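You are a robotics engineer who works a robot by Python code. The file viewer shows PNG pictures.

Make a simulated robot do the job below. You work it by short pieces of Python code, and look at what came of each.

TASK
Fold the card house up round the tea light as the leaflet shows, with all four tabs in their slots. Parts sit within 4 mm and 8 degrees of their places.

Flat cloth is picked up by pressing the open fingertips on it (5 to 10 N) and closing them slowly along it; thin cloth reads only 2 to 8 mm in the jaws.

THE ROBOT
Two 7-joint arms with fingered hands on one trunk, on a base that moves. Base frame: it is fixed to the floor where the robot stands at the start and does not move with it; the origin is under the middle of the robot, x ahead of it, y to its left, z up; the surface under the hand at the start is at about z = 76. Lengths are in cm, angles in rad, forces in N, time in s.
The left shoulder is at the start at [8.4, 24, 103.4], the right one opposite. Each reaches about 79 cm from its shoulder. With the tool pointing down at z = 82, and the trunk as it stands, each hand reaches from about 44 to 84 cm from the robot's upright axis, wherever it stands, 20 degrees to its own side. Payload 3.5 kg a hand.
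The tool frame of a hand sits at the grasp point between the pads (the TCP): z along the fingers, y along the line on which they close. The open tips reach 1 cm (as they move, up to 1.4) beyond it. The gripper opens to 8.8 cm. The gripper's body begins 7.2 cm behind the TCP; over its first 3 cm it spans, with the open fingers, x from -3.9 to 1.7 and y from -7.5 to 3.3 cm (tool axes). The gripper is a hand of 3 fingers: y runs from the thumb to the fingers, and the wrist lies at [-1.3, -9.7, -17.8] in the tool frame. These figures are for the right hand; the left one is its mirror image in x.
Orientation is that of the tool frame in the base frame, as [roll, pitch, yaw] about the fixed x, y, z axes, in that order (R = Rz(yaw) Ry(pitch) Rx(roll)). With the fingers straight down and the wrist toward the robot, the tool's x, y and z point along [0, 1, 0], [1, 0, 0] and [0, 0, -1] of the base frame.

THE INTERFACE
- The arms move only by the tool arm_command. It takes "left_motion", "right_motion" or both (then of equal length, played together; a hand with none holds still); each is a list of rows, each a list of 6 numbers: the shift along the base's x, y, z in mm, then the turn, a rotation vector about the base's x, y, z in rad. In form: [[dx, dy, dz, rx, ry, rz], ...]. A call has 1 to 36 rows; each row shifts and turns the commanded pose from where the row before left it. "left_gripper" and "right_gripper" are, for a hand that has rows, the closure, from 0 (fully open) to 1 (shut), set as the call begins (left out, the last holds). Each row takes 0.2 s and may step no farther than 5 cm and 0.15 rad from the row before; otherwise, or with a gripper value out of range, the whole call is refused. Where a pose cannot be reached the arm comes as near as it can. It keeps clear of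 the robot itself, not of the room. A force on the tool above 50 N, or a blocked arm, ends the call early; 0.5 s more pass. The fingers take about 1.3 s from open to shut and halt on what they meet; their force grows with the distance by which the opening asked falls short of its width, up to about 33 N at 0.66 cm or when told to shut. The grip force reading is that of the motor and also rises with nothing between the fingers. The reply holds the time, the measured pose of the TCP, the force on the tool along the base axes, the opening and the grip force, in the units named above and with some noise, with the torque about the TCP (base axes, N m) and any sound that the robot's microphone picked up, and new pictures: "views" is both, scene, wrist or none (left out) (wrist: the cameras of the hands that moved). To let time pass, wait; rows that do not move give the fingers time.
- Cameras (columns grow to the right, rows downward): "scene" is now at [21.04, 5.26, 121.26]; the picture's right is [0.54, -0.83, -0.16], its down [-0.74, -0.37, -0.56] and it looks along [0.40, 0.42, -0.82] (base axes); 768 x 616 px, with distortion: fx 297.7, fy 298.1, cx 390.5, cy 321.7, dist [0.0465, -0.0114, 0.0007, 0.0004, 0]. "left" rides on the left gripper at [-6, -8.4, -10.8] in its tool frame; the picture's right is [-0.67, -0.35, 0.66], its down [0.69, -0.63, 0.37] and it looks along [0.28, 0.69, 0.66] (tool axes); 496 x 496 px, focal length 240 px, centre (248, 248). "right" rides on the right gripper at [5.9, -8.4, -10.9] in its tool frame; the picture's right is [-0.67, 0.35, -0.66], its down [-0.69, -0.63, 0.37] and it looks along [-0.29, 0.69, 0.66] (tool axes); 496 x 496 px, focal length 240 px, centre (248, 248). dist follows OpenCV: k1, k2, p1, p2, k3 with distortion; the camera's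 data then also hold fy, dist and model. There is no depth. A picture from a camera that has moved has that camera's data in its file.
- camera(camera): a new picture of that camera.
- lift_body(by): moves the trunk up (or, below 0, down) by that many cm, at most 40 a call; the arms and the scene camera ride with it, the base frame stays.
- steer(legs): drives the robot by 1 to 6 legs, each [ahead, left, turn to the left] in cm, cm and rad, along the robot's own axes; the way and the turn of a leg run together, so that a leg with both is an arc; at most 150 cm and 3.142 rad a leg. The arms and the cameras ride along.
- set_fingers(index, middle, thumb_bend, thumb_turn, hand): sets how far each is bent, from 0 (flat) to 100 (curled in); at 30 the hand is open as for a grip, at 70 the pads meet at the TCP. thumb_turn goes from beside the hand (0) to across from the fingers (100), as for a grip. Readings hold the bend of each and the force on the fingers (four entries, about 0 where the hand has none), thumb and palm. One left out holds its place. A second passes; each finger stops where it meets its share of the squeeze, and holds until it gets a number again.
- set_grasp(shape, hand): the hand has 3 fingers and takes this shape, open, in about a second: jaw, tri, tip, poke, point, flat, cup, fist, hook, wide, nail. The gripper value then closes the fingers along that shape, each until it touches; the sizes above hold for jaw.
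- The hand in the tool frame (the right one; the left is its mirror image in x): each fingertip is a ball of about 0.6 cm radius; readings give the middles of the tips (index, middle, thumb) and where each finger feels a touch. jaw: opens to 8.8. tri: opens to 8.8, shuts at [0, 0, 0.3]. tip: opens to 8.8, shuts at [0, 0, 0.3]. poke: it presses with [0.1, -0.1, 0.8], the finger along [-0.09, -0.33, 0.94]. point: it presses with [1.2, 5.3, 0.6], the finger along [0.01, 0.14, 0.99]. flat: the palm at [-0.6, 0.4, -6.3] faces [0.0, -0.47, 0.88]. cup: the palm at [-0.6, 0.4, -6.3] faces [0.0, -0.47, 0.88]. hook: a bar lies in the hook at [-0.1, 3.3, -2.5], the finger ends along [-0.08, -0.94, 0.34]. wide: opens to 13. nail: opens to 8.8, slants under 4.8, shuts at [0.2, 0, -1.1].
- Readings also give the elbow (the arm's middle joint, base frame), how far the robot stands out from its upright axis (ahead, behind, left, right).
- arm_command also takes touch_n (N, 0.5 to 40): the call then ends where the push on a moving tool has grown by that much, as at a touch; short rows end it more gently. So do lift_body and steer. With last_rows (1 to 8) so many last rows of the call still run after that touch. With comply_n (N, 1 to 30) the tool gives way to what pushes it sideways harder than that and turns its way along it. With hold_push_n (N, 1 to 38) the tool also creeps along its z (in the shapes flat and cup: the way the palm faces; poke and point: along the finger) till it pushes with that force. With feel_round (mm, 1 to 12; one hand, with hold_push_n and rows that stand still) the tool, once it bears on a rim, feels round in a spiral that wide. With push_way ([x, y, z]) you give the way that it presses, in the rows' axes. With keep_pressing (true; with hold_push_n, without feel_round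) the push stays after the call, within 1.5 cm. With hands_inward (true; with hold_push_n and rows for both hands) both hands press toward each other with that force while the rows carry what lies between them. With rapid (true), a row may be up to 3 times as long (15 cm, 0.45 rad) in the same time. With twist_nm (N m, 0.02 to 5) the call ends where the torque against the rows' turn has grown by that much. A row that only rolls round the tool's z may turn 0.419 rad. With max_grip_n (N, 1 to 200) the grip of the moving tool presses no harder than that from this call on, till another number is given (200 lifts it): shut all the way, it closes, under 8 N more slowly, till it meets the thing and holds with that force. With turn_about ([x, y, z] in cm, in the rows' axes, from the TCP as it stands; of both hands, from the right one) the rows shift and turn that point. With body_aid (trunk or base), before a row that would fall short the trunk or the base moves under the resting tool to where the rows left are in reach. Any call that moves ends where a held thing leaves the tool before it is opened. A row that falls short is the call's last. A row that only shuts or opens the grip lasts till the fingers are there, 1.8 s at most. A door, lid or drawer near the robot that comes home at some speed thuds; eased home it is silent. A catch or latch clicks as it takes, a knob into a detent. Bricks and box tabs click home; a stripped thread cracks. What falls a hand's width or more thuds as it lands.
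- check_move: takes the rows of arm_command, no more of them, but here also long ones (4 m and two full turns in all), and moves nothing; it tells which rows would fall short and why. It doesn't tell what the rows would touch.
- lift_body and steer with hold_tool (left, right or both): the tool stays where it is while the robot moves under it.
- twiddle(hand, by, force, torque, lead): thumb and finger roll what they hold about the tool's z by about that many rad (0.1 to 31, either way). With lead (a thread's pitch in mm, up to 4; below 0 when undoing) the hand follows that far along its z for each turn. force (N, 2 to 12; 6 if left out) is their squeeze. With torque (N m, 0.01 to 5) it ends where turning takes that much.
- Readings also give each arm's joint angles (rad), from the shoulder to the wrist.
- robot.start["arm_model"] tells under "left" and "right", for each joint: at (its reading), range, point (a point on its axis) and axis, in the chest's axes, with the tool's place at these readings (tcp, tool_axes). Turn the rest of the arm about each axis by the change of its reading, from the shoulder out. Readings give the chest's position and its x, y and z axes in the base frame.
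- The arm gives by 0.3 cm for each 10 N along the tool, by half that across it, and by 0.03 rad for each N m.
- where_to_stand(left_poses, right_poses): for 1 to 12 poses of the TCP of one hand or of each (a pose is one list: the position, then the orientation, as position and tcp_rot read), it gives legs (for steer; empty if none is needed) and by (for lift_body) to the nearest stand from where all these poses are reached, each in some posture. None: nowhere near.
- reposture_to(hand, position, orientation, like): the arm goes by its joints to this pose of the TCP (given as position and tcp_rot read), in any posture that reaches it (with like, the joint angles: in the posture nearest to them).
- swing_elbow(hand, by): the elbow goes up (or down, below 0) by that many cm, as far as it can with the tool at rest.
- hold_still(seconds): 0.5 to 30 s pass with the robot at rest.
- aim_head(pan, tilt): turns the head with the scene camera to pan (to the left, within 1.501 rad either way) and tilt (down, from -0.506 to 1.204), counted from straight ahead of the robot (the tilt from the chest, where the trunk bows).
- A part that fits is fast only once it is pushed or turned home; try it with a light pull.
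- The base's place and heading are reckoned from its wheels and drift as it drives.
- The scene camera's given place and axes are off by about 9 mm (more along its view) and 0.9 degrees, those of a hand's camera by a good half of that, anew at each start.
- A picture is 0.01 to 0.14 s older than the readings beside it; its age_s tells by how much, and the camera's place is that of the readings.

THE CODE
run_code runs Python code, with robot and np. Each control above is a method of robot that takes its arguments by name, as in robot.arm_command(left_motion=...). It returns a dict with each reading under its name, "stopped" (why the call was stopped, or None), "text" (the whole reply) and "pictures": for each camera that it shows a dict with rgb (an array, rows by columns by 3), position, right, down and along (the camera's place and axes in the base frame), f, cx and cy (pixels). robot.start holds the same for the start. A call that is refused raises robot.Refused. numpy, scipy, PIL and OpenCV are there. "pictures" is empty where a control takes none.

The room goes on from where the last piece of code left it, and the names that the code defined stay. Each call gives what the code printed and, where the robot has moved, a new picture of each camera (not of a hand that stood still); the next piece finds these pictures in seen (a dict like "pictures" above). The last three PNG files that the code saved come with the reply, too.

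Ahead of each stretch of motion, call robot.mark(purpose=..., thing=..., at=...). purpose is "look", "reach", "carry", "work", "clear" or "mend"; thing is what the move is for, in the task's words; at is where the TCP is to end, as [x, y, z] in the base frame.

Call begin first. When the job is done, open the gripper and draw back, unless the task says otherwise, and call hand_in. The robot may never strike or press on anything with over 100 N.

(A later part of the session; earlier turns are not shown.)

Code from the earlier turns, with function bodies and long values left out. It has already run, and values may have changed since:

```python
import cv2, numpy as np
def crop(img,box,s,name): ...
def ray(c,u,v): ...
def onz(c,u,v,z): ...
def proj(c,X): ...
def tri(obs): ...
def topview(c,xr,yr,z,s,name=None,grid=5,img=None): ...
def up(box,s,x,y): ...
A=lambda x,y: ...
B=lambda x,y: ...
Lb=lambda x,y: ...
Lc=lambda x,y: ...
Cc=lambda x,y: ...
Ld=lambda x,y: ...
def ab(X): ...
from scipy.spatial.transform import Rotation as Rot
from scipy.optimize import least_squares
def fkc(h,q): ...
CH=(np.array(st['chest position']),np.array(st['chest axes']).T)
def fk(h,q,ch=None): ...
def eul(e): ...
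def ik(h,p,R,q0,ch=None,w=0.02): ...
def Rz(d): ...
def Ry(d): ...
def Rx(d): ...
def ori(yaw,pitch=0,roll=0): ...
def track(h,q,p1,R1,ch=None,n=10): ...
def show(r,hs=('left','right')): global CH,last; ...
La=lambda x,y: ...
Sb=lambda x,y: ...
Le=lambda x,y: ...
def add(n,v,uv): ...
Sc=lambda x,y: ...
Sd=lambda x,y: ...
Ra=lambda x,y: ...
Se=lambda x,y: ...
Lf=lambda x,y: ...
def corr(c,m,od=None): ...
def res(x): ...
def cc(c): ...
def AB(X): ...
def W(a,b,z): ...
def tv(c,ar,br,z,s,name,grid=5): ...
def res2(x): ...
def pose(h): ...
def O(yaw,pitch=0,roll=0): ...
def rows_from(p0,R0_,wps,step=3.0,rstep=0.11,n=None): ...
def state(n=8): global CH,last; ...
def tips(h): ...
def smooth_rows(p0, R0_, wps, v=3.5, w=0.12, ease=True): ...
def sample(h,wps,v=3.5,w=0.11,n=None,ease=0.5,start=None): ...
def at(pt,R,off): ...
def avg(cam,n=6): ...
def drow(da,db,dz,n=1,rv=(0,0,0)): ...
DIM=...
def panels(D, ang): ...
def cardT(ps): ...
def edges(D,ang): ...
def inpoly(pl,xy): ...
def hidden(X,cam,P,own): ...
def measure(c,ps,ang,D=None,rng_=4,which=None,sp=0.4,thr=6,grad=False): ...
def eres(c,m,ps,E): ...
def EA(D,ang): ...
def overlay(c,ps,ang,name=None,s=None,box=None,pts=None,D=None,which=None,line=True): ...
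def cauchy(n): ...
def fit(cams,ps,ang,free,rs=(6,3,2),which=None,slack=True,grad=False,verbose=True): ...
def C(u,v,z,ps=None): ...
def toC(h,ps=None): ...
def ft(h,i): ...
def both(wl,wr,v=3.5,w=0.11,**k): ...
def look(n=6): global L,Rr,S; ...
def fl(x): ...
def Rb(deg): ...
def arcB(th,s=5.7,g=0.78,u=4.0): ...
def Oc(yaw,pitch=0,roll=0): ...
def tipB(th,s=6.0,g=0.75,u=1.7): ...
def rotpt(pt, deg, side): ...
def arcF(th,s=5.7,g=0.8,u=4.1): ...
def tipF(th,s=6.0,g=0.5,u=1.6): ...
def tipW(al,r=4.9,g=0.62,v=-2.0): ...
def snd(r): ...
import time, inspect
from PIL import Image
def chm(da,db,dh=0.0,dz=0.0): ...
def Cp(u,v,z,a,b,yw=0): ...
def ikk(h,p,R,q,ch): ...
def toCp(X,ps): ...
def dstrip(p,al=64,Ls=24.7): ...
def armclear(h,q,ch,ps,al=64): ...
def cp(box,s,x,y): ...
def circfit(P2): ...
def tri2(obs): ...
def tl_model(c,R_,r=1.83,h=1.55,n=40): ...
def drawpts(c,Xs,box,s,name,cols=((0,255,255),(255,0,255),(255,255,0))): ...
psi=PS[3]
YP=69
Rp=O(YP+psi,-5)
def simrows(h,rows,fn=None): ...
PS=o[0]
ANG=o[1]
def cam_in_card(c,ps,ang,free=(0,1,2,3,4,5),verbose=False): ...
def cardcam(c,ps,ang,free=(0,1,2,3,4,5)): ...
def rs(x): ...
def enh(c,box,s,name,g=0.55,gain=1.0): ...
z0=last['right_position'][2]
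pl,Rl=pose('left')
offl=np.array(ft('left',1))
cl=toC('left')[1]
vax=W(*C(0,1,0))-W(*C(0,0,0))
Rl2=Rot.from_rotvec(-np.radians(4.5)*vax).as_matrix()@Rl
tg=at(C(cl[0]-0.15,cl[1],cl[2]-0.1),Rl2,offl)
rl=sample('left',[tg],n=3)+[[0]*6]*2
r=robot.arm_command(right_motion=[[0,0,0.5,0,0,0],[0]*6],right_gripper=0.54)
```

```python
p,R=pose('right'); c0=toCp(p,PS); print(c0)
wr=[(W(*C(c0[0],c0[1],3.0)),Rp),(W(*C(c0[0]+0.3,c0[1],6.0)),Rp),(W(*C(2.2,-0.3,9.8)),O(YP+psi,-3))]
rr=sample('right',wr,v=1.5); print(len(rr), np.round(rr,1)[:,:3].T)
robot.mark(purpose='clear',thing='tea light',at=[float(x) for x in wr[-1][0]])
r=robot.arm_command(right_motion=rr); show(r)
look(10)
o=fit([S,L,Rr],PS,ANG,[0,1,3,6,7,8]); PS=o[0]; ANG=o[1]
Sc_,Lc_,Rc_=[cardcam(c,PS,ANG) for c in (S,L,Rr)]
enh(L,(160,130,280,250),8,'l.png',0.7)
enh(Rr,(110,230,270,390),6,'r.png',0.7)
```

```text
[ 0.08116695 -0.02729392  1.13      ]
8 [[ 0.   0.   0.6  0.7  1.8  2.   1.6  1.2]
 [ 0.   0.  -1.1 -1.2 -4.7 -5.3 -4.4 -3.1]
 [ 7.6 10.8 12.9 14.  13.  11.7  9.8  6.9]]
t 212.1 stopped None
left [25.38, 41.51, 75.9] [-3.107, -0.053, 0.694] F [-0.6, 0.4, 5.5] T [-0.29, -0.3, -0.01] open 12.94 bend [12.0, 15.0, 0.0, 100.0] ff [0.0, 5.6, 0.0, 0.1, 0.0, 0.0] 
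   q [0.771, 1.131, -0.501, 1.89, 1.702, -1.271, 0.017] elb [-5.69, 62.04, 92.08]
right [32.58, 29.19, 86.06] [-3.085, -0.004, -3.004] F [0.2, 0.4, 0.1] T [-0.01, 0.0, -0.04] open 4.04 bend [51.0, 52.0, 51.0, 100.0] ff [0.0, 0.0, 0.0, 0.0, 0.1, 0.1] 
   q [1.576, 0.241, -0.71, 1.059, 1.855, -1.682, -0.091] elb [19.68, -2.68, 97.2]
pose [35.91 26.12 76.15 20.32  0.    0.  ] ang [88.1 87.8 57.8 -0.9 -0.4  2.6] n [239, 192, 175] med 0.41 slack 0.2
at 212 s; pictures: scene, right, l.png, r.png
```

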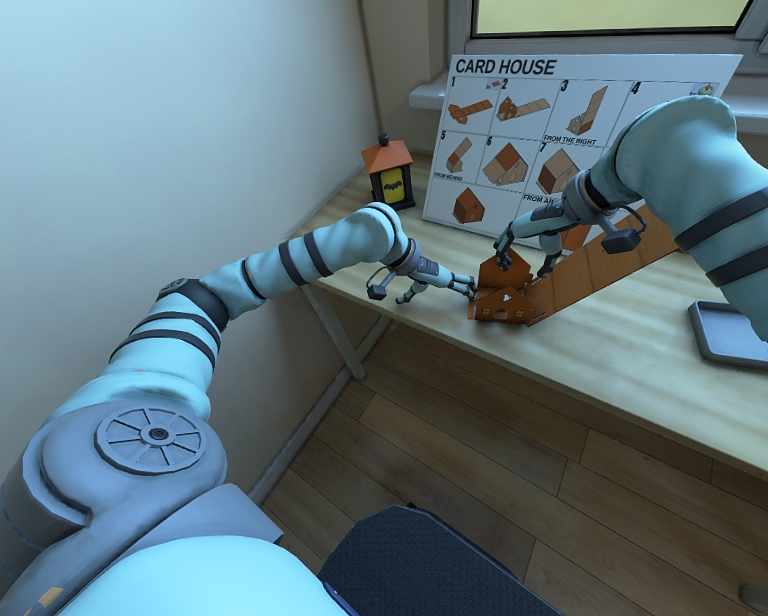

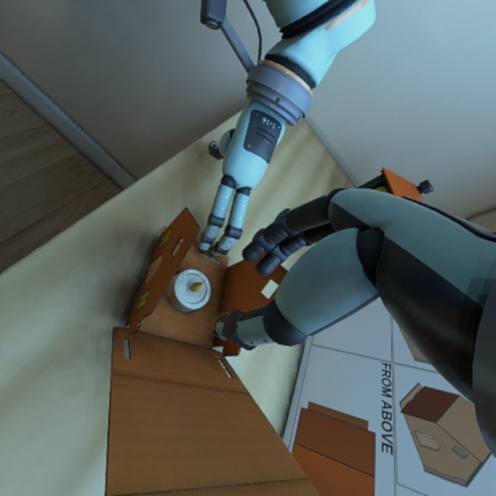

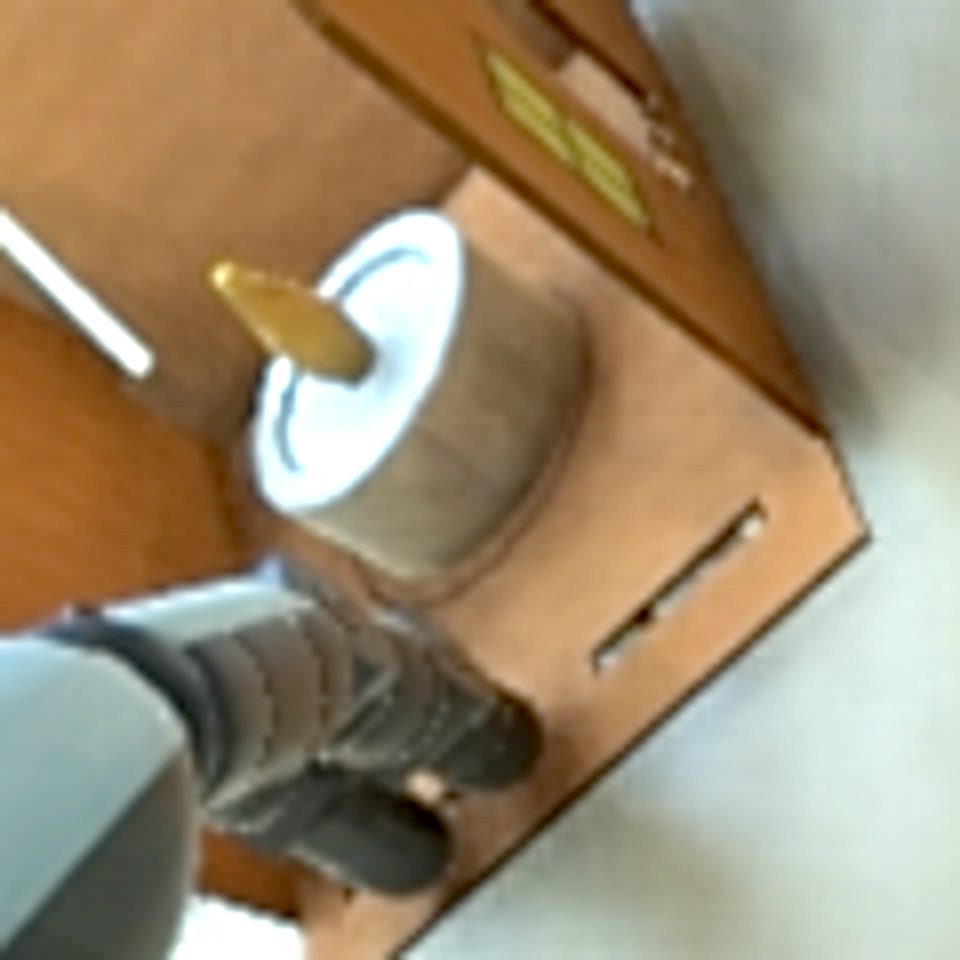

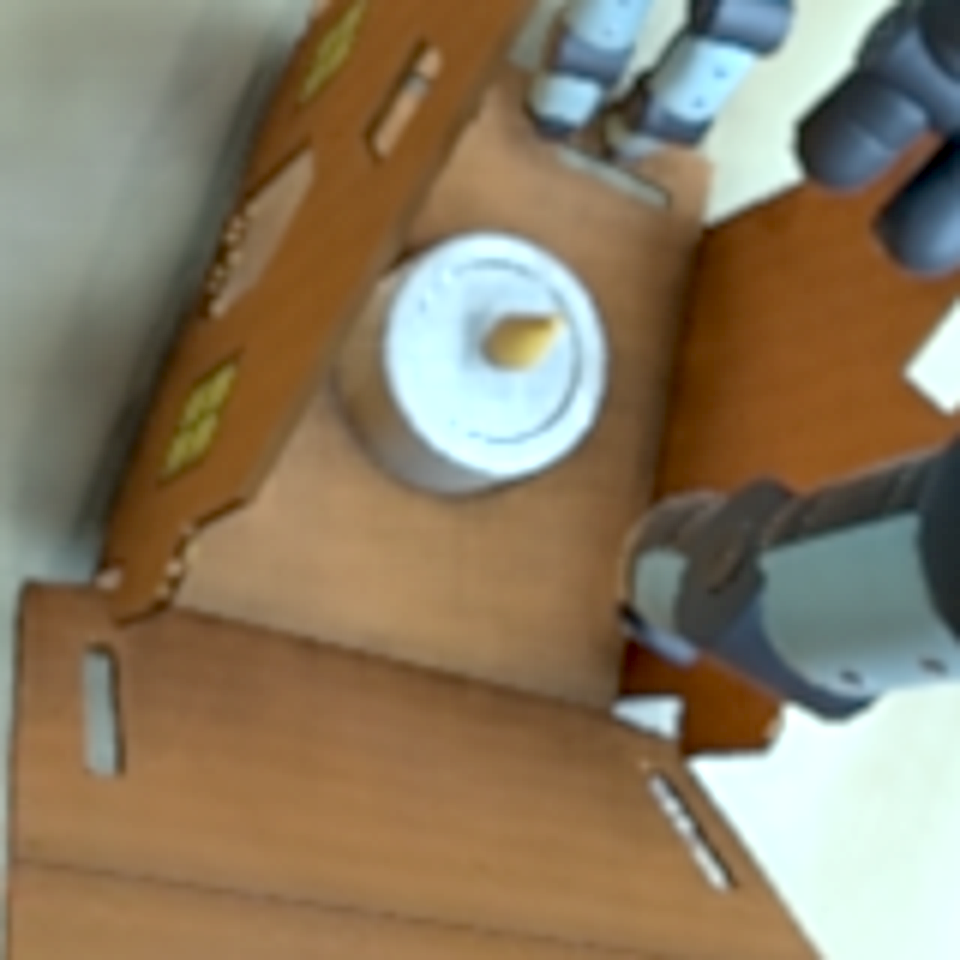

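```python
bl=(160,130); br=(110,230)
obs_={'Ltop':(Lc_,[cp(bl,8,*p) for p in [(425,209),(462,240),(462,300),(430,385),(370,465),(295,513),(254,470),(262,385),(320,285),(375,230)]],1.6),
'Lbot':(Lc_,[cp(bl,8,*p) for p in [(585,350),(570,420),(520,500),(460,560),(405,577)]],0),
'Rtop':(Rc_,[cp(br,6,*p) for p in [(490,232),(560,262),(607,350),(585,440),(510,480),(430,450),(385,360),(410,270)]],1.6),
'Rbot':(Rc_,[cp(br,6,*p) for p in [(337,385),(370,450),(450,493)]],0)}
def rs(x):
    out=[]
    for k,(c,pts,h) in obs_.items():
        for p in pts: out.append(np.linalg.norm(onz(c,*p,h*x[3])[:2]-x[:2])-x[2])
    return out
s_=least_squares(rs,[0,0,1.82,1]); print('centre,r,hscale',np.round(s_.x,2),'rms',np.round(np.std(s_.fun),3))
print([np.round(np.linalg.norm(onz(Lc_,*cp(bl,8,*p),0)[:2]-s_.x[:2]),2) for p in [(410,603),(470,582),(530,515),(585,420),(594,350)]])
print([np.round(onz(Lc_,*cp(bl,8,*p),0)[:2],2) for p in [(410,603),(470,582),(530,515),(585,420),(594,350)]])
X,e=tri2([(Lc_,cp(bl,8,222,273)),(Rc_,cp(br,6,562,320))]); print('flame',np.round(X,2),e)
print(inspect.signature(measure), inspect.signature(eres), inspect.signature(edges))
P_=panels(DIM,[90,90,90,45,90,45])
print(type(P_), P_.keys() if isinstance(P_,dict) else len(P_))
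for k in (P_ if isinstance(P_,dict) else range(len(P_))):
    print(k, P_[k] if not isinstance(P_[k],np.ndarray) else np.round(P_[k],2))
```

```text
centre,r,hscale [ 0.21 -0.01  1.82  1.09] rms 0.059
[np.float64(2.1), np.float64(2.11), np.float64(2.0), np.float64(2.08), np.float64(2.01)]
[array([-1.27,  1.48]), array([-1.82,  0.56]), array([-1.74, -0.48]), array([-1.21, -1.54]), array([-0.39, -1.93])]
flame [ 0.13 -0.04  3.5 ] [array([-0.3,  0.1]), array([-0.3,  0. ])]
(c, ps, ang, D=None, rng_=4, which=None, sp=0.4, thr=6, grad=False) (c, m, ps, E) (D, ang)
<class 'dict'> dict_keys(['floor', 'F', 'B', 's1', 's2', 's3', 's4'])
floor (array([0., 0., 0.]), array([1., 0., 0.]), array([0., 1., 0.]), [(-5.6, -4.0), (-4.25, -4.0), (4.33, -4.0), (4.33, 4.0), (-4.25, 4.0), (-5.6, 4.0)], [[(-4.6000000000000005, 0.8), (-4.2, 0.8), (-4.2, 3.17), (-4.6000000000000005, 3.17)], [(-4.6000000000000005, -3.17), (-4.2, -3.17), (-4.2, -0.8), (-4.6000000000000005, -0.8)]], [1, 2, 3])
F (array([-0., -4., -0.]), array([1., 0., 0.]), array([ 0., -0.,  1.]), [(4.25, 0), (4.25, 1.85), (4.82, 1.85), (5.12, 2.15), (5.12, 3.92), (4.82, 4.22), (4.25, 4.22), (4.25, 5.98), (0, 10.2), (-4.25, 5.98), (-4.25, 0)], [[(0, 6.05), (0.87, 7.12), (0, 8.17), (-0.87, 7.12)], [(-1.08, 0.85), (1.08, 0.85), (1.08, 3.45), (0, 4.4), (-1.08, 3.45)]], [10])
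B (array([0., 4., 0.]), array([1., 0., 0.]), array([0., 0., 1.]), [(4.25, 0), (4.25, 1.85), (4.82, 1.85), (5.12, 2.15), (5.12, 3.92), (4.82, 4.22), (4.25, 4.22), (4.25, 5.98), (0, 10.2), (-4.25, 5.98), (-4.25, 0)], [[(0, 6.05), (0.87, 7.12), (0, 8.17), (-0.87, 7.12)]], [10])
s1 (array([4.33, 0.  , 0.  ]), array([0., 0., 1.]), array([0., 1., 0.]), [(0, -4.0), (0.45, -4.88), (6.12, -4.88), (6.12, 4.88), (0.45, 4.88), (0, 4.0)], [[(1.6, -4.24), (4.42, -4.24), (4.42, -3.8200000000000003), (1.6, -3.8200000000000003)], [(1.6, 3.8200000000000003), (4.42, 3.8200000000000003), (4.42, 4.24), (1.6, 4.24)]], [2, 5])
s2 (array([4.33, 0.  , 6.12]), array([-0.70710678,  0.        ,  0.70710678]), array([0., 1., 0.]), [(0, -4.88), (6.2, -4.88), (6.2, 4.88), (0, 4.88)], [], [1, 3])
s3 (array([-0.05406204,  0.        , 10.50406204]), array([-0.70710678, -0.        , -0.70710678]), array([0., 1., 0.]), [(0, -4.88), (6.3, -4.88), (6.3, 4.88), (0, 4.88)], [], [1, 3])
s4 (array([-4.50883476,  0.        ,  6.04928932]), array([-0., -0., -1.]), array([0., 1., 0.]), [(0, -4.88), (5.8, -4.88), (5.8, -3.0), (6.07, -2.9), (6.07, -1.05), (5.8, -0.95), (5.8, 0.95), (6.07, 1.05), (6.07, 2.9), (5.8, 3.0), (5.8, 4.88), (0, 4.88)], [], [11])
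at 212 s; pictures: none, as the robot has not moved
```

```python
psi=PS[3]
Fo=np.array([0,5.05,0.22])
HS=[((0.73,5.05,0.22),0.6),((-0.73,5.05,0.22),0.6),((0.85,5.5,-1.3),0.65),((-0.85,5.5,-1.3),0.65),((0.9,5.4,-3.2),0.8),((-0.9,5.4,-3.2),0.8),((0.9,4,-5.1),0.8),((-0.9,4,-5.1),0.8),((0.9,2.5,-7),1.0),((-0.9,2.5,-7),1.0),
    ((0,0,-8.5),2.1),((-0.6,-2.3,-9.6),2.1),((0,-5,0.1),0.6),((0,-5.1,-2),0.8),((0,-4.4,-4.5),1.2),((0,-3.3,-7),1.5),((-1.2,-5,-11.7),3.2),((-1.26,-6.5,-13.7),3.2),((5.9,-8.4,-10.9),2.2),((-1.3,-9.7,-17.8),4.3)]
def dgab(p):
    best=9e9
    for sv in (-4.07,4.07):
        u,z=p[0],p[2]
        d2=max(abs(u)-4.25,(abs(u)+z-10.2)/np.sqrt(2),0)
        best=min(best,np.hypot(d2,p[1]-sv))
    return best
def hclear(p,R,al):
    ds=[(dstrip(toCp(p+R@np.array(o_),PS),al)-r_,i) for i,(o_,r_) in enumerate(HS)]
    dg=[(dgab(toCp(p+R@np.array(o_),PS))-r_,i) for i,(o_,r_) in enumerate(HS)]
    dt=min(toCp(p+R@np.array(o_),PS)[2]-r_ for o_,r_ in HS)
    return (round(min(ds)[0],1),min(ds)[1]),(round(min(dg)[0],1),min(dg)[1]),round(dt,1)
wr=[(W(*C(3.2,-1.6,12.0)),O(69+psi,-1)),(W(*C(4.8,-6,12.6)),O(69+psi,1)),(W(*C(8,-10,11.5)),O(70+psi,7)),(W(*C(14,-10.8,7.5)),O(73+psi,15)),at(C(11.9,-6,6.3),O(76+psi,20),Fo),at(C(11.6,-0.3,6.3),O(78+psi,20),Fo)]
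rr=sample('right',wr,v=2.5)
print(len(rr))
for p,R,q,e in simrows('right',rr):
    print(np.round(toCp(p,PS),1),np.round(q,2),round(float(e),2),armclear('right',q,CH,PS,57.5)[0],hclear(p,R,57.5))
print(robot.check_move(right_motion=rr)['text'])
```

```text
16
[ 2.6 -0.7 10.8] [ 1.56  0.26 -0.7   1.09  1.87 -1.68 -0.08] 0.0 3.8 ((np.float64(2.8), 12), (np.float64(2.1), 1), np.float64(9.8))
[ 3.1 -1.5 11.9] [ 1.55  0.3  -0.69  1.17  1.89 -1.7  -0.05] 0.0 4.4 ((np.float64(2.8), 12), (np.float64(3.0), 1), np.float64(11.0))
[ 3.7 -3.1 12.2] [ 1.51  0.35 -0.69  1.29  1.9  -1.7   0.01] 0.0 4.9 ((np.float64(2.5), 12), (np.float64(2.4), 0), np.float64(11.4))
[ 4.4 -4.9 12.5] [ 1.47  0.41 -0.68  1.41  1.92 -1.7   0.06] 0.0 5.6 ((np.float64(2.6), 12), (np.float64(1.3), 0), np.float64(11.7))
[ 5.4 -6.7 12.4] [ 1.41  0.47 -0.66  1.52  1.93 -1.69  0.08] 0.0 6.1 ((np.float64(3.4), 12), (np.float64(1.6), 1), np.float64(11.5))
[ 6.8 -8.5 11.9] [ 1.33  0.52 -0.63  1.62  1.94 -1.67  0.07] 0.0 6.2 ((np.float64(3.8), 16), (np.float64(3.0), 1), np.float64(10.8))
[  8.3 -10.   11.3] [ 1.24  0.57 -0.58  1.7   1.96 -1.65  0.03] 0.0 6.8 ((np.float64(3.8), 16), (np.float64(4.6), 1), np.float64(9.9))
[ 10.3 -10.3   9.9] [ 1.17  0.59 -0.53  1.7   1.99 -1.64 -0.08] 0.0 6.9 ((np.float64(3.3), 16), (np.float64(5.3), 1), np.float64(8.4))
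[ 12.3 -10.6   8.6] [ 1.1   0.61 -0.48  1.68  2.03 -1.64 -0.19] 0.0 8.0 ((np.float64(3.5), 1), (np.float64(6.0), 1), np.float64(6.8))
[ 14.2 -10.6   7.3] [ 1.05  0.61 -0.43  1.64  2.08 -1.65 -0.3 ] 0.0 9.5 ((np.float64(2.9), 3), (np.float64(6.5), 1), np.float64(5.3))
[15.3 -9.   6.1] [ 1.05  0.58 -0.41  1.51  2.12 -1.67 -0.41] 0.0 9.9 ((np.float64(1.3), 5), (np.float64(6.6), 1), np.float64(3.9))
[16.4 -7.5  5. ] [ 1.07  0.54 -0.39  1.38  2.16 -1.7  -0.52] 0.0 10.8 ((np.float64(1.1), 5), (np.float64(7.2), 1), np.float64(2.6))
[16.5 -5.6  4.8] [ 1.12  0.51 -0.39  1.25  2.18 -1.73 -0.58] 0.0 10.5 ((np.float64(1.0), 4), (np.float64(6.9), 0), np.float64(2.4))
[16.4 -3.9  4.8] [ 1.19  0.47 -0.39  1.13  2.18 -1.75 -0.63] 0.0 10.2 ((np.float64(0.8), 4), (np.float64(6.7), 0), np.float64(2.4))
[16.4 -2.4  4.8] [ 1.24  0.44 -0.39  1.01  2.19 -1.77 -0.68] 0.0 10.1 ((np.float64(0.7), 4), (np.float64(6.9), 2), np.float64(2.4))
[16.3 -1.3  4.8] [ 1.29  0.41 -0.39  0.91  2.19 -1.78 -0.73] 0.0 10.1 ((np.float64(0.7), 4), (np.float64(7.2), 2), np.float64(2.4))
every row is in reach
right fingertips at the last pose, as now bent (base frame): [[36.8, 18.4, 81.4], [38.2, 18.7, 81.5], [39.0, 13.8, 79.7]]
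at 212 s; pictures: scene
```

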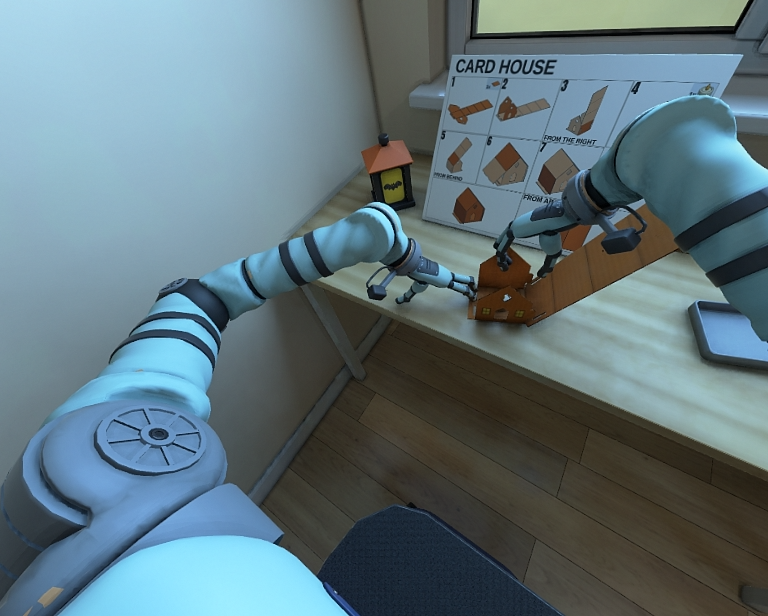

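```python
wr=[(W(*C(3.2,-1.6,12.2)),O(69+psi,-1)),(W(*C(4.8,-6,12.9)),O(69+psi,1)),(W(*C(8,-10.2,11.7)),O(70+psi,7)),(W(*C(14.5,-11,7.5)),O(73+psi,15)),at(C(12.5,-6,6.2),O(76+psi,20),Fo),at(C(11.6,-0.3,6.3),O(78+psi,20),Fo)]
rr=sample('right',wr,v=2.5)
d=(W(*C(1.25,-0.5,0))-W(*C(0,0,0)))*10
rl=[[0,0,3.5,0,0,0],[0,0,3.2,0,0,0],[float(d[0]*.3),float(d[1]*.3),0,0,0,0],[float(d[0]*.4),float(d[1]*.4),0,0,0,0],[float(d[0]*.3),float(d[1]*.3),0,0,0,0],[0]*6,[0,0,-3.5,0,0,0],[0,0,-3.5,0,0,0],[0,0,-2,0,0,0],[0,0,-1.5,0,0,0]]
rl=rl+[[0]*6]*(len(rr)-len(rl))
robot.mark(purpose='reach',thing='side wall',at=[float(x) for x in wr[-1][0]])
r=robot.arm_command(left_motion=rl,right_motion=rr,right_gripper=0,max_grip_n=200); show(r)
look()
o=fit([S,L,Rr],PS,ANG,[0,1,3,6,7,8]); PS=o[0]; ANG=o[1]; print(toC('left'),toC('right'),r['right_fingertips'])
```

```text
t 216.0 stopped None
left [25.6, 40.05, 75.75] [-3.119, -0.055, 0.694] F [-0.2, 0.0, 9.5] T [-0.55, -0.5, -0.02] open 12.92 bend [12.0, 14.0, 0.0, 100.0] ff [0.0, 9.7, 0.0, 0.0, 0.0, 0.0] 
   q [0.784, 1.108, -0.52, 1.904, 1.665, -1.262, 0.049] elb [-5.05, 61.34, 91.63]
right [38.15, 16.26, 80.92] [2.789, -0.002, -2.847] F [-0.6, -0.9, 1.1] T [0.0, -0.02, 0.04] open 8.1 bend [30.0, 30.0, 35.0, 97.0] ff [0.0, 0.1, 0.0, 0.0, 0.0, 0.1] 
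   q [1.286, 0.431, -0.422, 0.946, 2.218, -1.756, -0.717] elb [18.46, -11.73, 91.14]
pose [35.87 26.06 76.15 20.31  0.    0.  ] ang [88.1 88.1 57.5 -0.9 -0.4  2.6] n [279, 217, 121] med 0.42 slack 0.07
[[ -3.65  -0.16   0.59]
 [ -3.8    1.33   0.54]
 [-17.68  -2.35   1.06]] [[11.43 -1.21  6.27]
 [11.49  0.24  6.24]
 [20.77 -2.45  3.  ]] [[0.77, 4.87, 0.19], [-0.66, 5.09, 0.3], [0.05, -5.08, 0.02]]
at 221 s; pictures: scene, right, left
```

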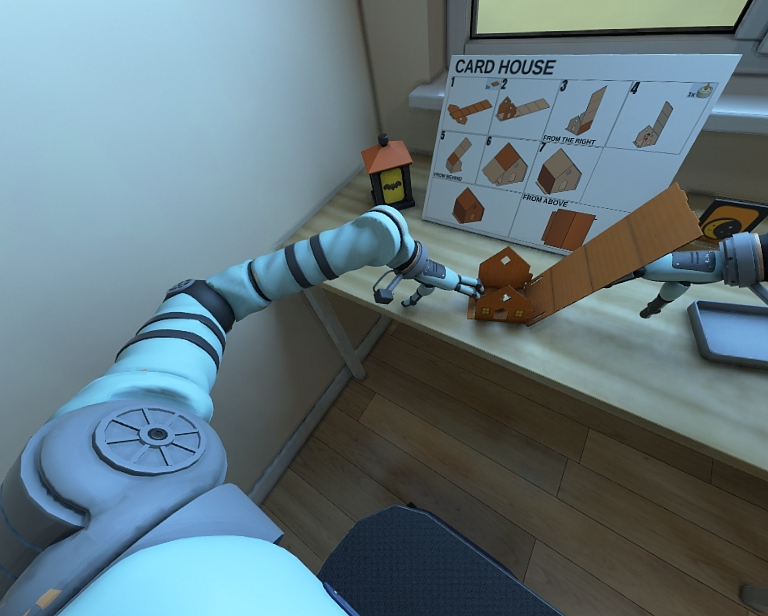

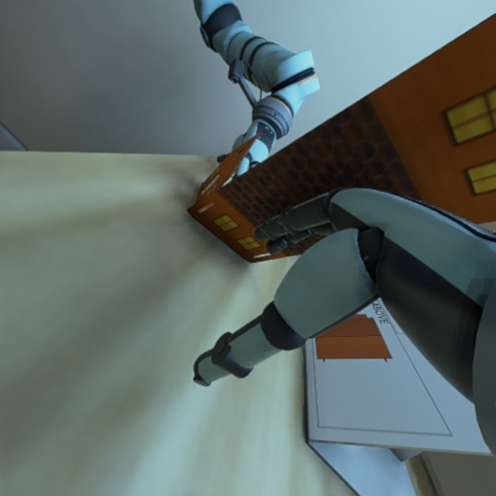

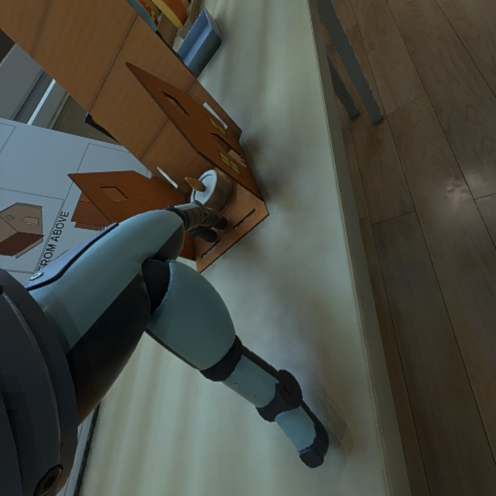

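```python
r=robot.arm_command(left_motion=[[0]*6]*2,hold_push_n=11,push_way=[0,0,-1],keep_pressing=True); show(r,('left',))
psi=PS[3]
wr=[at(C(9.5,-0.2,6.5),O(79+psi,20),Fo),at(C(7.0,0,6.8),O(81+psi,20),Fo),at(C(5.6,0,7.2),O(82+psi,20),Fo),at(C(4.8,0,7.6),O(83+psi,20),Fo)]
rr=sample('right',wr,v=0.7); print(len(rr))
robot.mark(purpose='work',thing='side wall',at=[float(x) for x in wr[-1][0]])
r=robot.arm_command(right_motion=rr,touch_n=4); show(r); print(toC('right'),r.get('right_touch'),snd(r))
look()
o=fit([S,L,Rr],PS,[89,89,89,6,0,0],[0,1,3,6,7,8,9,10,11])
overlay(Rr,o[0],o[1],'r.png',box=(130,80,380,330))
overlay(S,o[0],o[1],'s.png',box=(440,130,660,350))
```

```text
t 223.8 stopped None
left [25.74, 39.82, 75.62] [-3.118, -0.057, 0.697] F [0.5, 0.0, 12.7] T [-0.62, -0.6, 0.0] open 12.92 bend [12.0, 15.0, 0.0, 100.0] ff [0.1, 11.6, 0.0, 0.1, 0.0, 0.1] 
   q [0.787, 1.105, -0.52, 1.902, 1.663, -1.262, 0.051] elb [-5.14, 61.63, 92.05]
13
t 227.2 stopped None
left [25.74, 39.82, 75.62] [-3.123, -0.057, 0.694] F [-0.2, -0.1, 11.6] T [-0.65, -0.63, 0.01] open 12.87 bend [12.0, 15.0, 0.0, 100.0] ff [0.1, 12.0, 0.0, 0.0, 0.1, 0.0] 
   q [0.784, 1.105, -0.518, 1.902, 1.663, -1.257, 0.045] elb [-5.14, 61.63, 92.05]
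right [35.68, 22.26, 82.19] [2.793, 0.0, -2.762] F [0.0, -0.7, 0.6] T [0.06, -0.02, 0.01] open 8.07 bend [31.0, 30.0, 35.0, 97.0] ff [0.8, 0.0, 0.1, 0.1, 0.0, 0.0] 
   q [1.36, 0.321, -0.464, 0.915, 2.187, -1.74, -0.7] elb [18.8, -7.78, 92.05]
{'left_still pressing with': 11, "right joints allow a turn about the tool's z of": [2.793, -0.349]}
[[ 5.02 -0.88  7.44]
 [ 4.91  0.57  7.5 ]
 [14.4  -1.32  4.29]] [[1.18, 5.37, 0.56], None, None] None
pose [35.96 26.12 76.15 20.48  0.    0.  ] ang [88.1 88.6 89.6  3.6  0.2 -0.8] n [249, 163, 103] med 0.36 slack 0.1
r.png (130, 80, 380, 330) 4.0
s.png (440, 130, 660, 350) 4.545
at 230 s; pictures: scene, right, r.png, s.png
```

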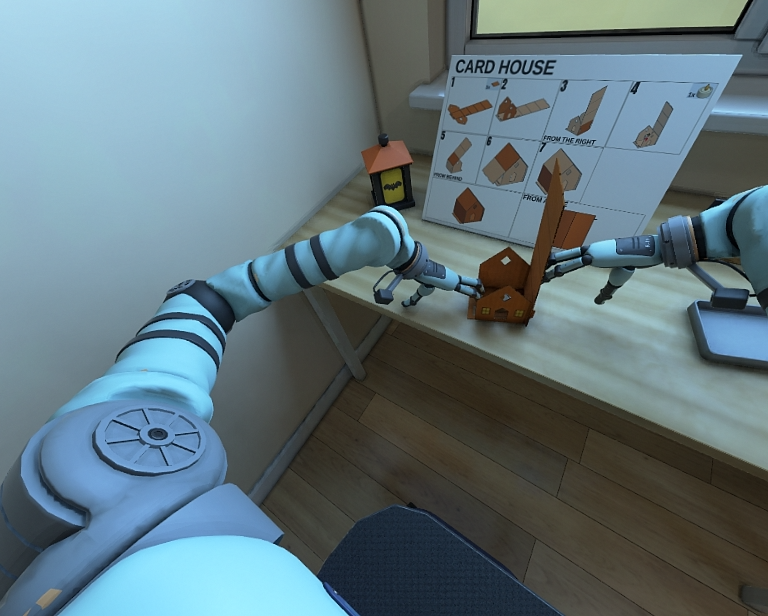

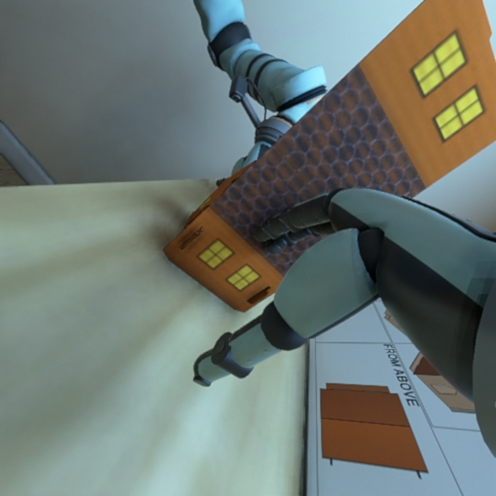

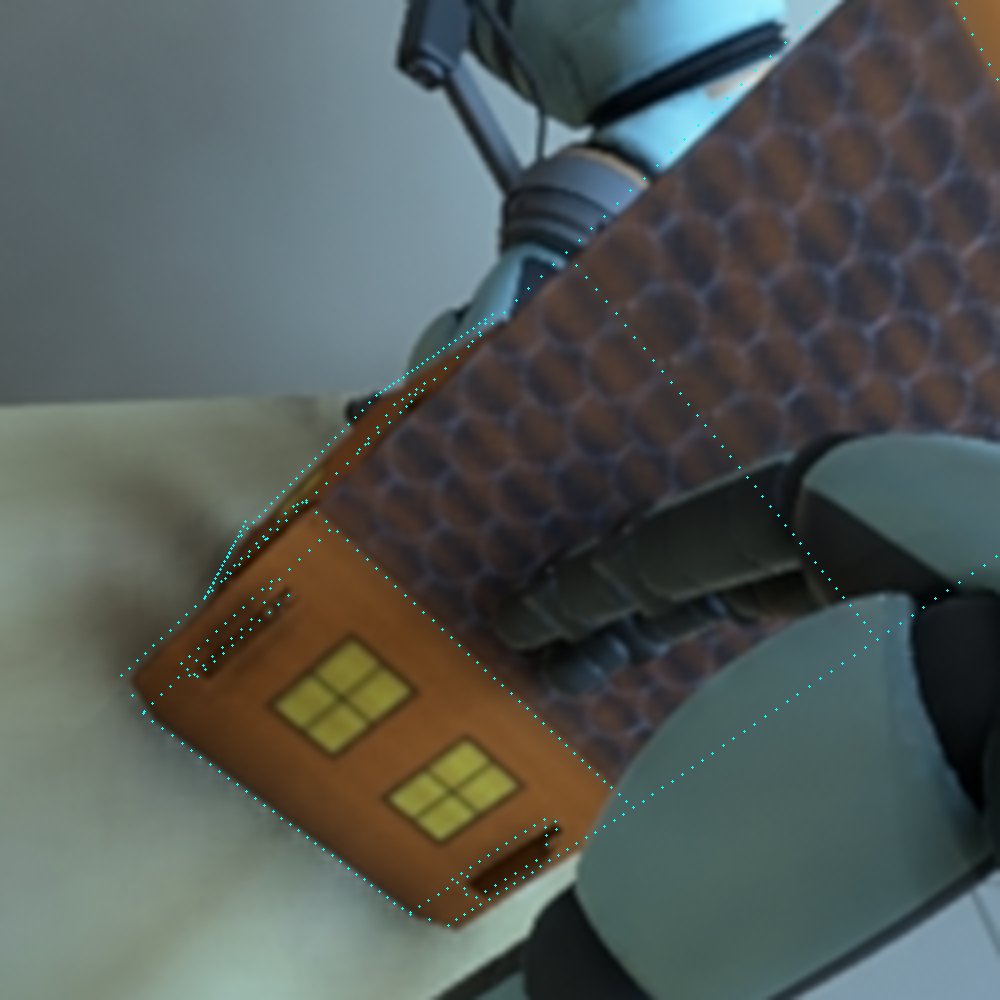

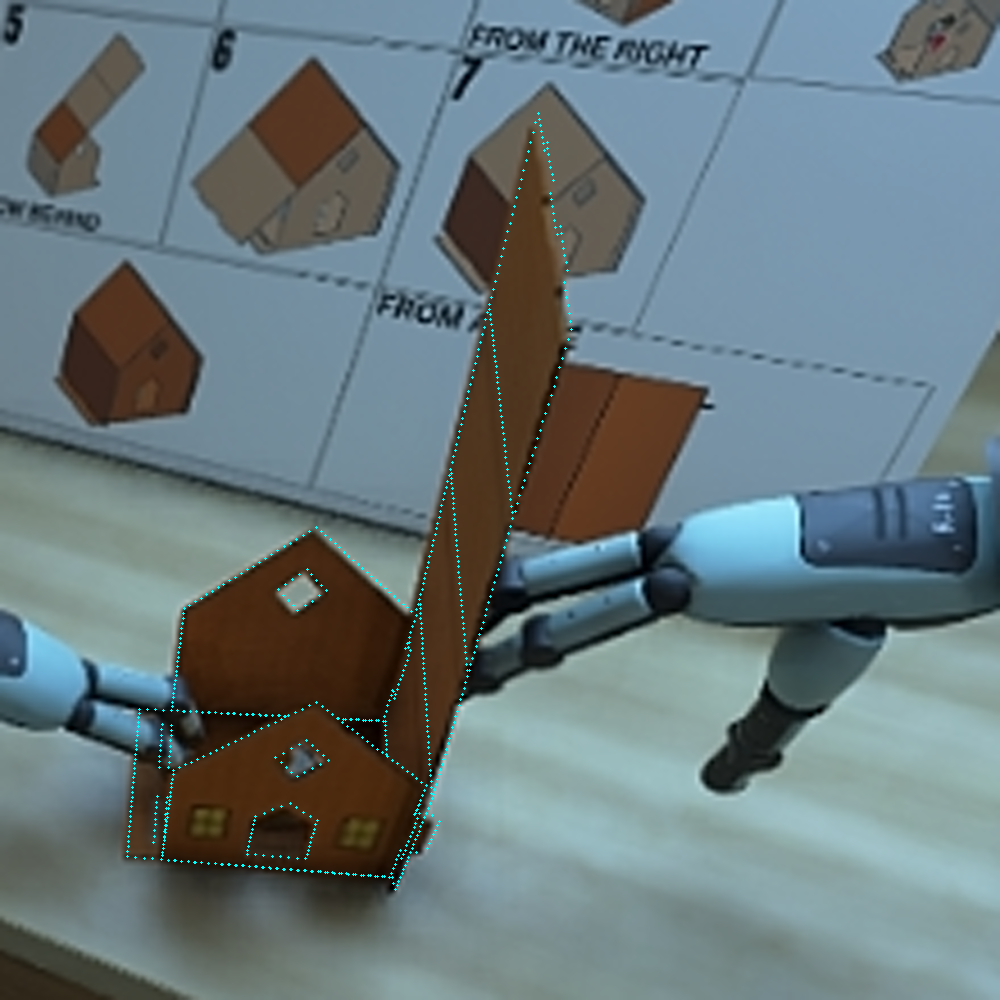

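```python
PS=o[0]; psi=PS[3]
Fo=np.array([0.05,5.0,0.24])
pts=[(4.65,8.5,83),(3.9,10.2,83.5),(2.4,11.85,84),(0.3,13.05,85),(-2.05,13.45,86),(-2.95,12.85,86.5),(-3.3,12.4,87)]
wr=[at(C(u,0,z),O(yw+psi,20),Fo) for u,z,yw in pts]
rr=sample('right',wr,v=0.8); print(len(rr))
t_=robot.check_move(right_motion=rr)['text']; print(t_)
if t_.startswith('every row'):
    robot.mark(purpose='work',thing='roof',at=[float(x) for x in wr[-1][0]])
    r=robot.arm_command(right_motion=rr,touch_n=5); show(r); print(toC('right'),r.get('right_touch'),snd(r))
    look()
    o=fit([S,L,Rr],PS,[89,89,89.5,45,23,0],[0,1,3,6,7,8,9,10,11])
    overlay(Rr,o[0],o[1],'r.png',box=(80,60,380,360))
    overlay(S,o[0],o[1],'s.png',box=(390,170,610,350))
    overlay(L,o[0],o[1],'l.png',box=(0,0,300,300))
```

```text
19
every row is in reach
right fingertips at the last pose, as now bent (base frame): [[29.7, 33.5, 88.4], [30.8, 34.4, 88.5], [34.4, 25.5, 85.2]]
t 237.0 stopped None
left [25.71, 39.86, 75.6] [-3.12, -0.057, 0.697] F [0.8, -0.2, 11.6] T [-0.61, -0.6, 0.01] open 12.9 bend [12.0, 15.0, 0.0, 100.0] ff [0.0, 11.3, 0.0, 0.0, 0.1, 0.0] 
   q [0.784, 1.107, -0.518, 1.904, 1.663, -1.258, 0.049] elb [-5.39, 61.65, 91.89]
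right [32.32, 29.83, 87.01] [2.79, 0.003, -2.685] F [0.7, -0.8, 1.1] T [0.07, 0.03, 0.0] open 8.08 bend [30.0, 30.0, 35.0, 97.0] ff [0.0, 1.0, 0.1, 0.1, 0.1, 0.0] 
   q [1.508, 0.188, -0.496, 0.846, 2.178, -1.726, -0.634] elb [19.04, -2.4, 95.49]
{'left_still pressing with': 11, "right joints allow a turn about the tool's z of": [3.142, -0.175]}
[[-3.34 -0.64 12.4 ]
 [-3.32  0.98 12.33]
 [ 6.21 -0.38  9.09]] [None, [-0.51, 5.34, 0.95], None] None
pose [35.92 26.07 76.15 20.3   0.    0.  ] ang [88.3 85.2 88.2 49.9 20.5 -1.1] n [131, 158, 72] med 0.44 slack 0.1
r.png (80, 60, 380, 360) 3.333
s.png (390, 170, 610, 350) 5.0
l.png (0, 0, 300, 300) 3.333
at 239 s; pictures: scene, right, r.png, s.png, l.png
```

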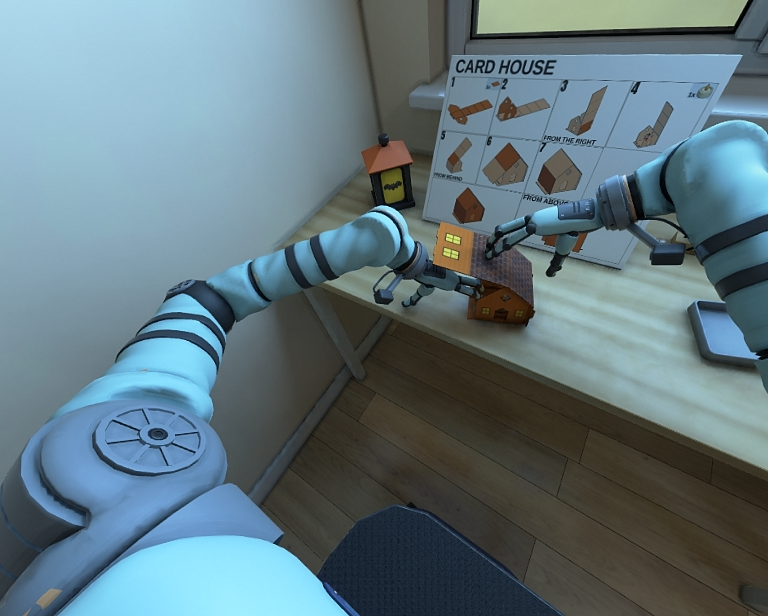

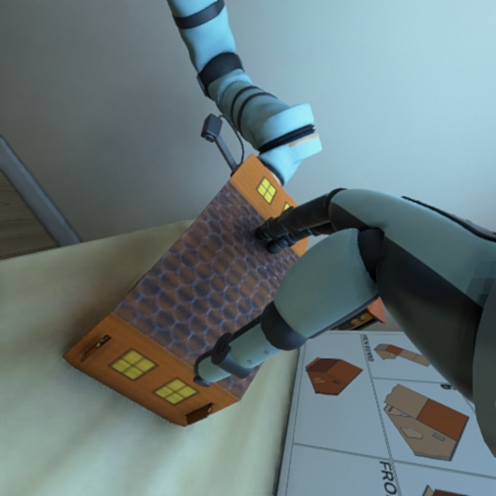

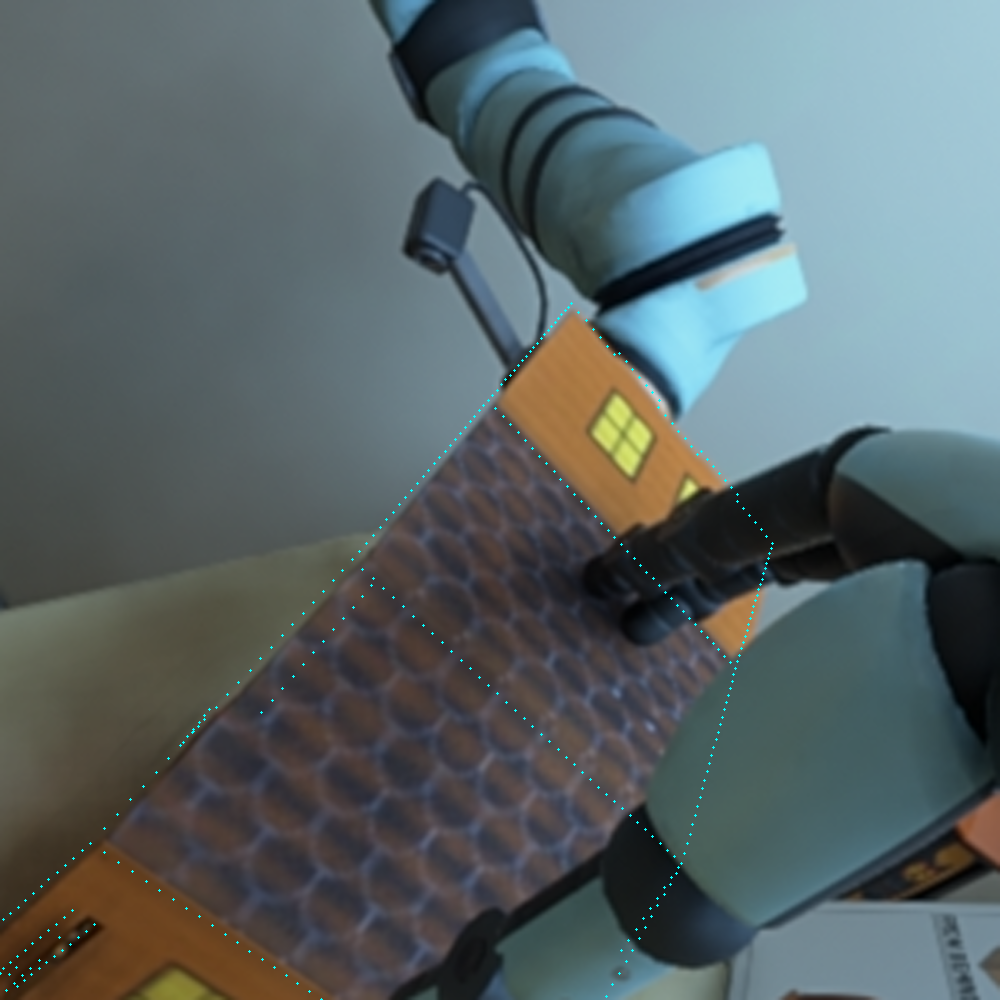

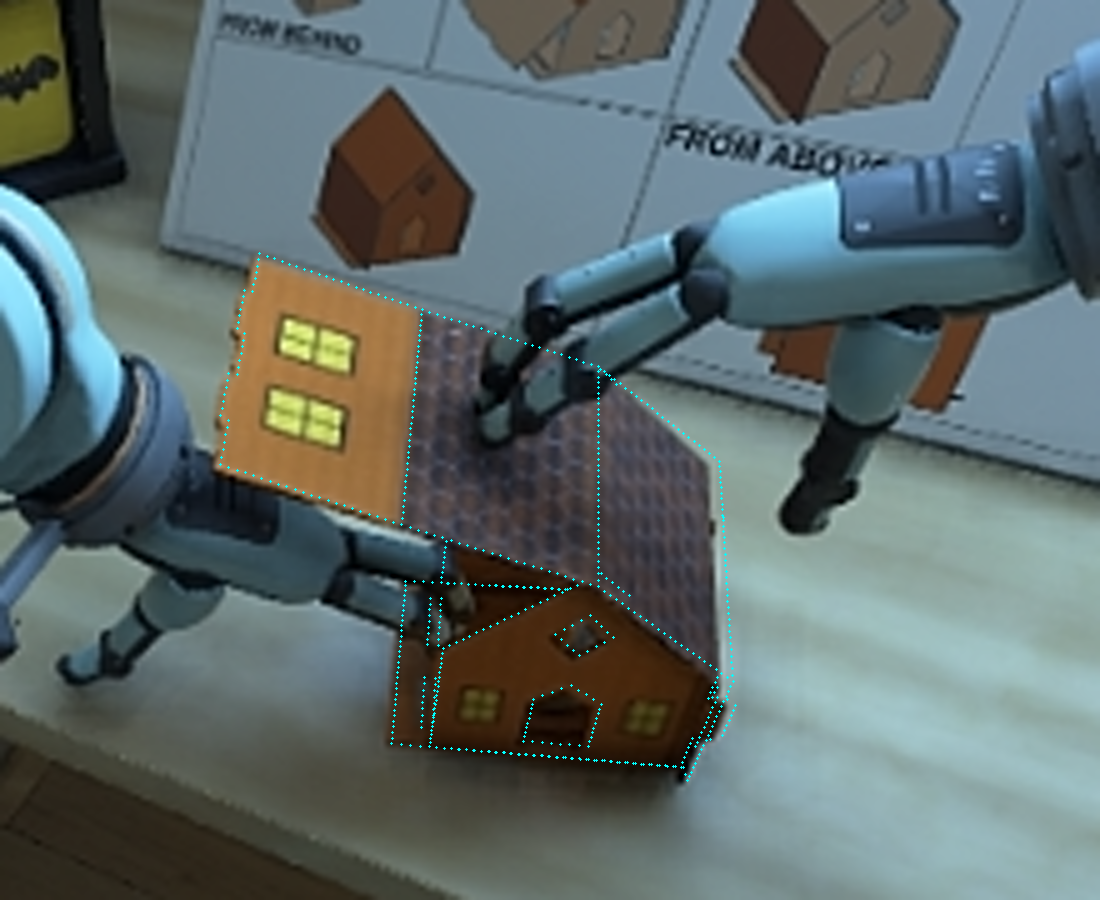

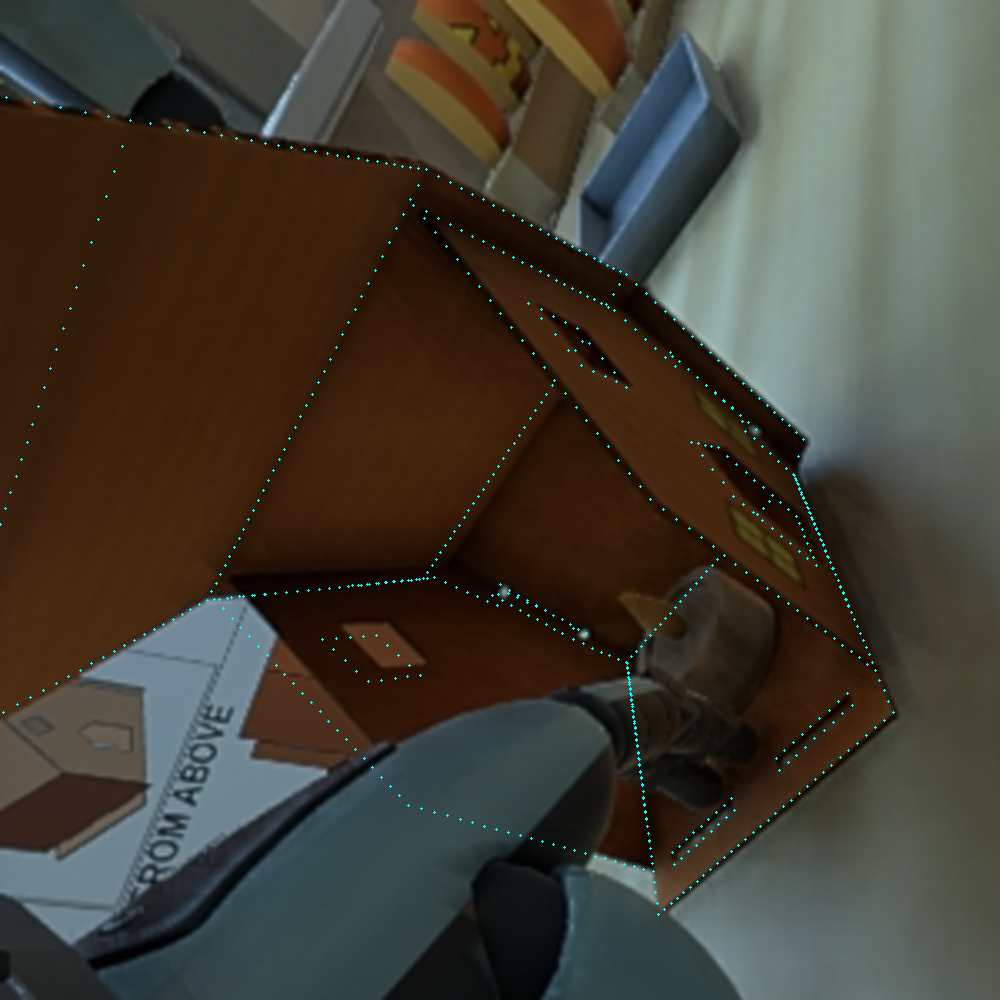

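```python
PS=np.array([35.92,26.08,76.15,20.35,0,0]); psi=PS[3]
pts=[(-3.55,11.95,87,20),(-3.85,11.0,87.5,21),(-3.95,9.6,88,23),(-3.95,8.5,88,25),(-3.95,7.75,88,26)]
wr=[at(C(u,0,z),O(yw+psi,pt),Fo) for u,z,yw,pt in pts]
rr=[[0]*6]*4+sample('right',wr,n=12)
d=(W(*C(-9.4,-0.5,0))-W(*C(0,0,0)))*10
fr=np.array([0.04,0.10,0.15,0.17,0.17,0.15,0.12,0.07,0.03]); fr/=fr.sum()
up_=[2,2,2,2,2,2,2,1,1]
rl=[[0,0,5,0,0,0],[0,0,6,0,0,0]]+[[float(d[0]*f),float(d[1]*f),float(u_),0,0,0] for f,u_ in zip(fr,up_)]
rl+=[[0]*6]*(len(rr)-len(rl))
t_=robot.check_move(left_motion=rl,right_motion=rr)['text']; print(t_)
if t_.startswith('every row'):
    robot.mark(purpose='work',thing='roof',at=[float(x) for x in wr[-1][0]])
    r=robot.arm_command(left_motion=rl,right_motion=rr); show(r); print(toC('right'),r.get('right_touch'),toC('left'),snd(r))
    look()
    o=fit([S,L,Rr],PS,[89,89,89,47,87,0],[0,1,3,8,9,10,11])
    overlay(Rr,o[0],o[1],'r.png',box=(30,130,330,430))
    overlay(S,o[0],o[1],'s.png',box=(420,210,580,350))
    overlay(L,o[0],o[1],'l.png',box=(50,30,300,280))
```

```text
every row is in reach
left fingertips at the last pose, as now bent (base frame): [[24.7, 42.3, 78.7], [25.8, 43.2, 78.7], [16.0, 53.5, 79.6]]
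right fingertips at the last pose, as now bent (base frame): [[29.2, 34.2, 84.0], [30.5, 34.9, 83.9], [33.9, 26.4, 79.7]]
t 245.6 stopped None
left [20.63, 48.12, 78.08] [-3.092, -0.053, 0.694] F [0.9, -0.9, 0.3] T [0.02, 0.0, 0.0] open 12.9 bend [12.0, 15.0, 0.0, 100.0] ff [0.0, 0.1, 0.1, 0.0, 0.1, 0.0] 
   q [0.545, 1.377, -0.321, 1.963, 1.908, -1.187, -0.169] elb [-12.2, 65.11, 97.31]
right [31.82, 30.46, 81.91] [2.69, -0.002, -2.676] F [0.7, 0.5, 1.5] T [0.01, 0.0, -0.01] open 7.99 bend [31.0, 30.0, 35.0, 97.0] ff [0.1, 0.7, 0.1, 0.0, 0.0, 0.0] 
   q [1.419, 0.131, -0.447, 0.756, 2.175, -1.684, -0.812] elb [17.36, -1.64, 92.5]
{"left joints allow a turn about the tool's z of": [4.189, -1.92], "right joints allow a turn about the tool's z of": [2.967, -0.175]}
[[-3.94 -0.73  7.68]
 [-4.04  0.76  7.54]
 [ 5.19 -0.41  3.53]] [None, [-0.7, 4.42, 0.43], None] [[-13.1   -0.66   2.73]
 [-13.41   0.71   2.76]
 [-27.09  -2.84   3.62]] None
pose [35.81 26.3  76.15 18.92  0.    0.  ] ang [89.  89.  88.4 49.  85.4  2.2] n [106, 72, 73] med 0.44 slack 0.13
r.png (30, 130, 330, 430) 3.333
s.png (420, 210, 580, 350) 6.875
l.png (50, 30, 300, 280) 4.0
at 251 s; pictures: scene, right, left, r.png, s.png, l.png
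```

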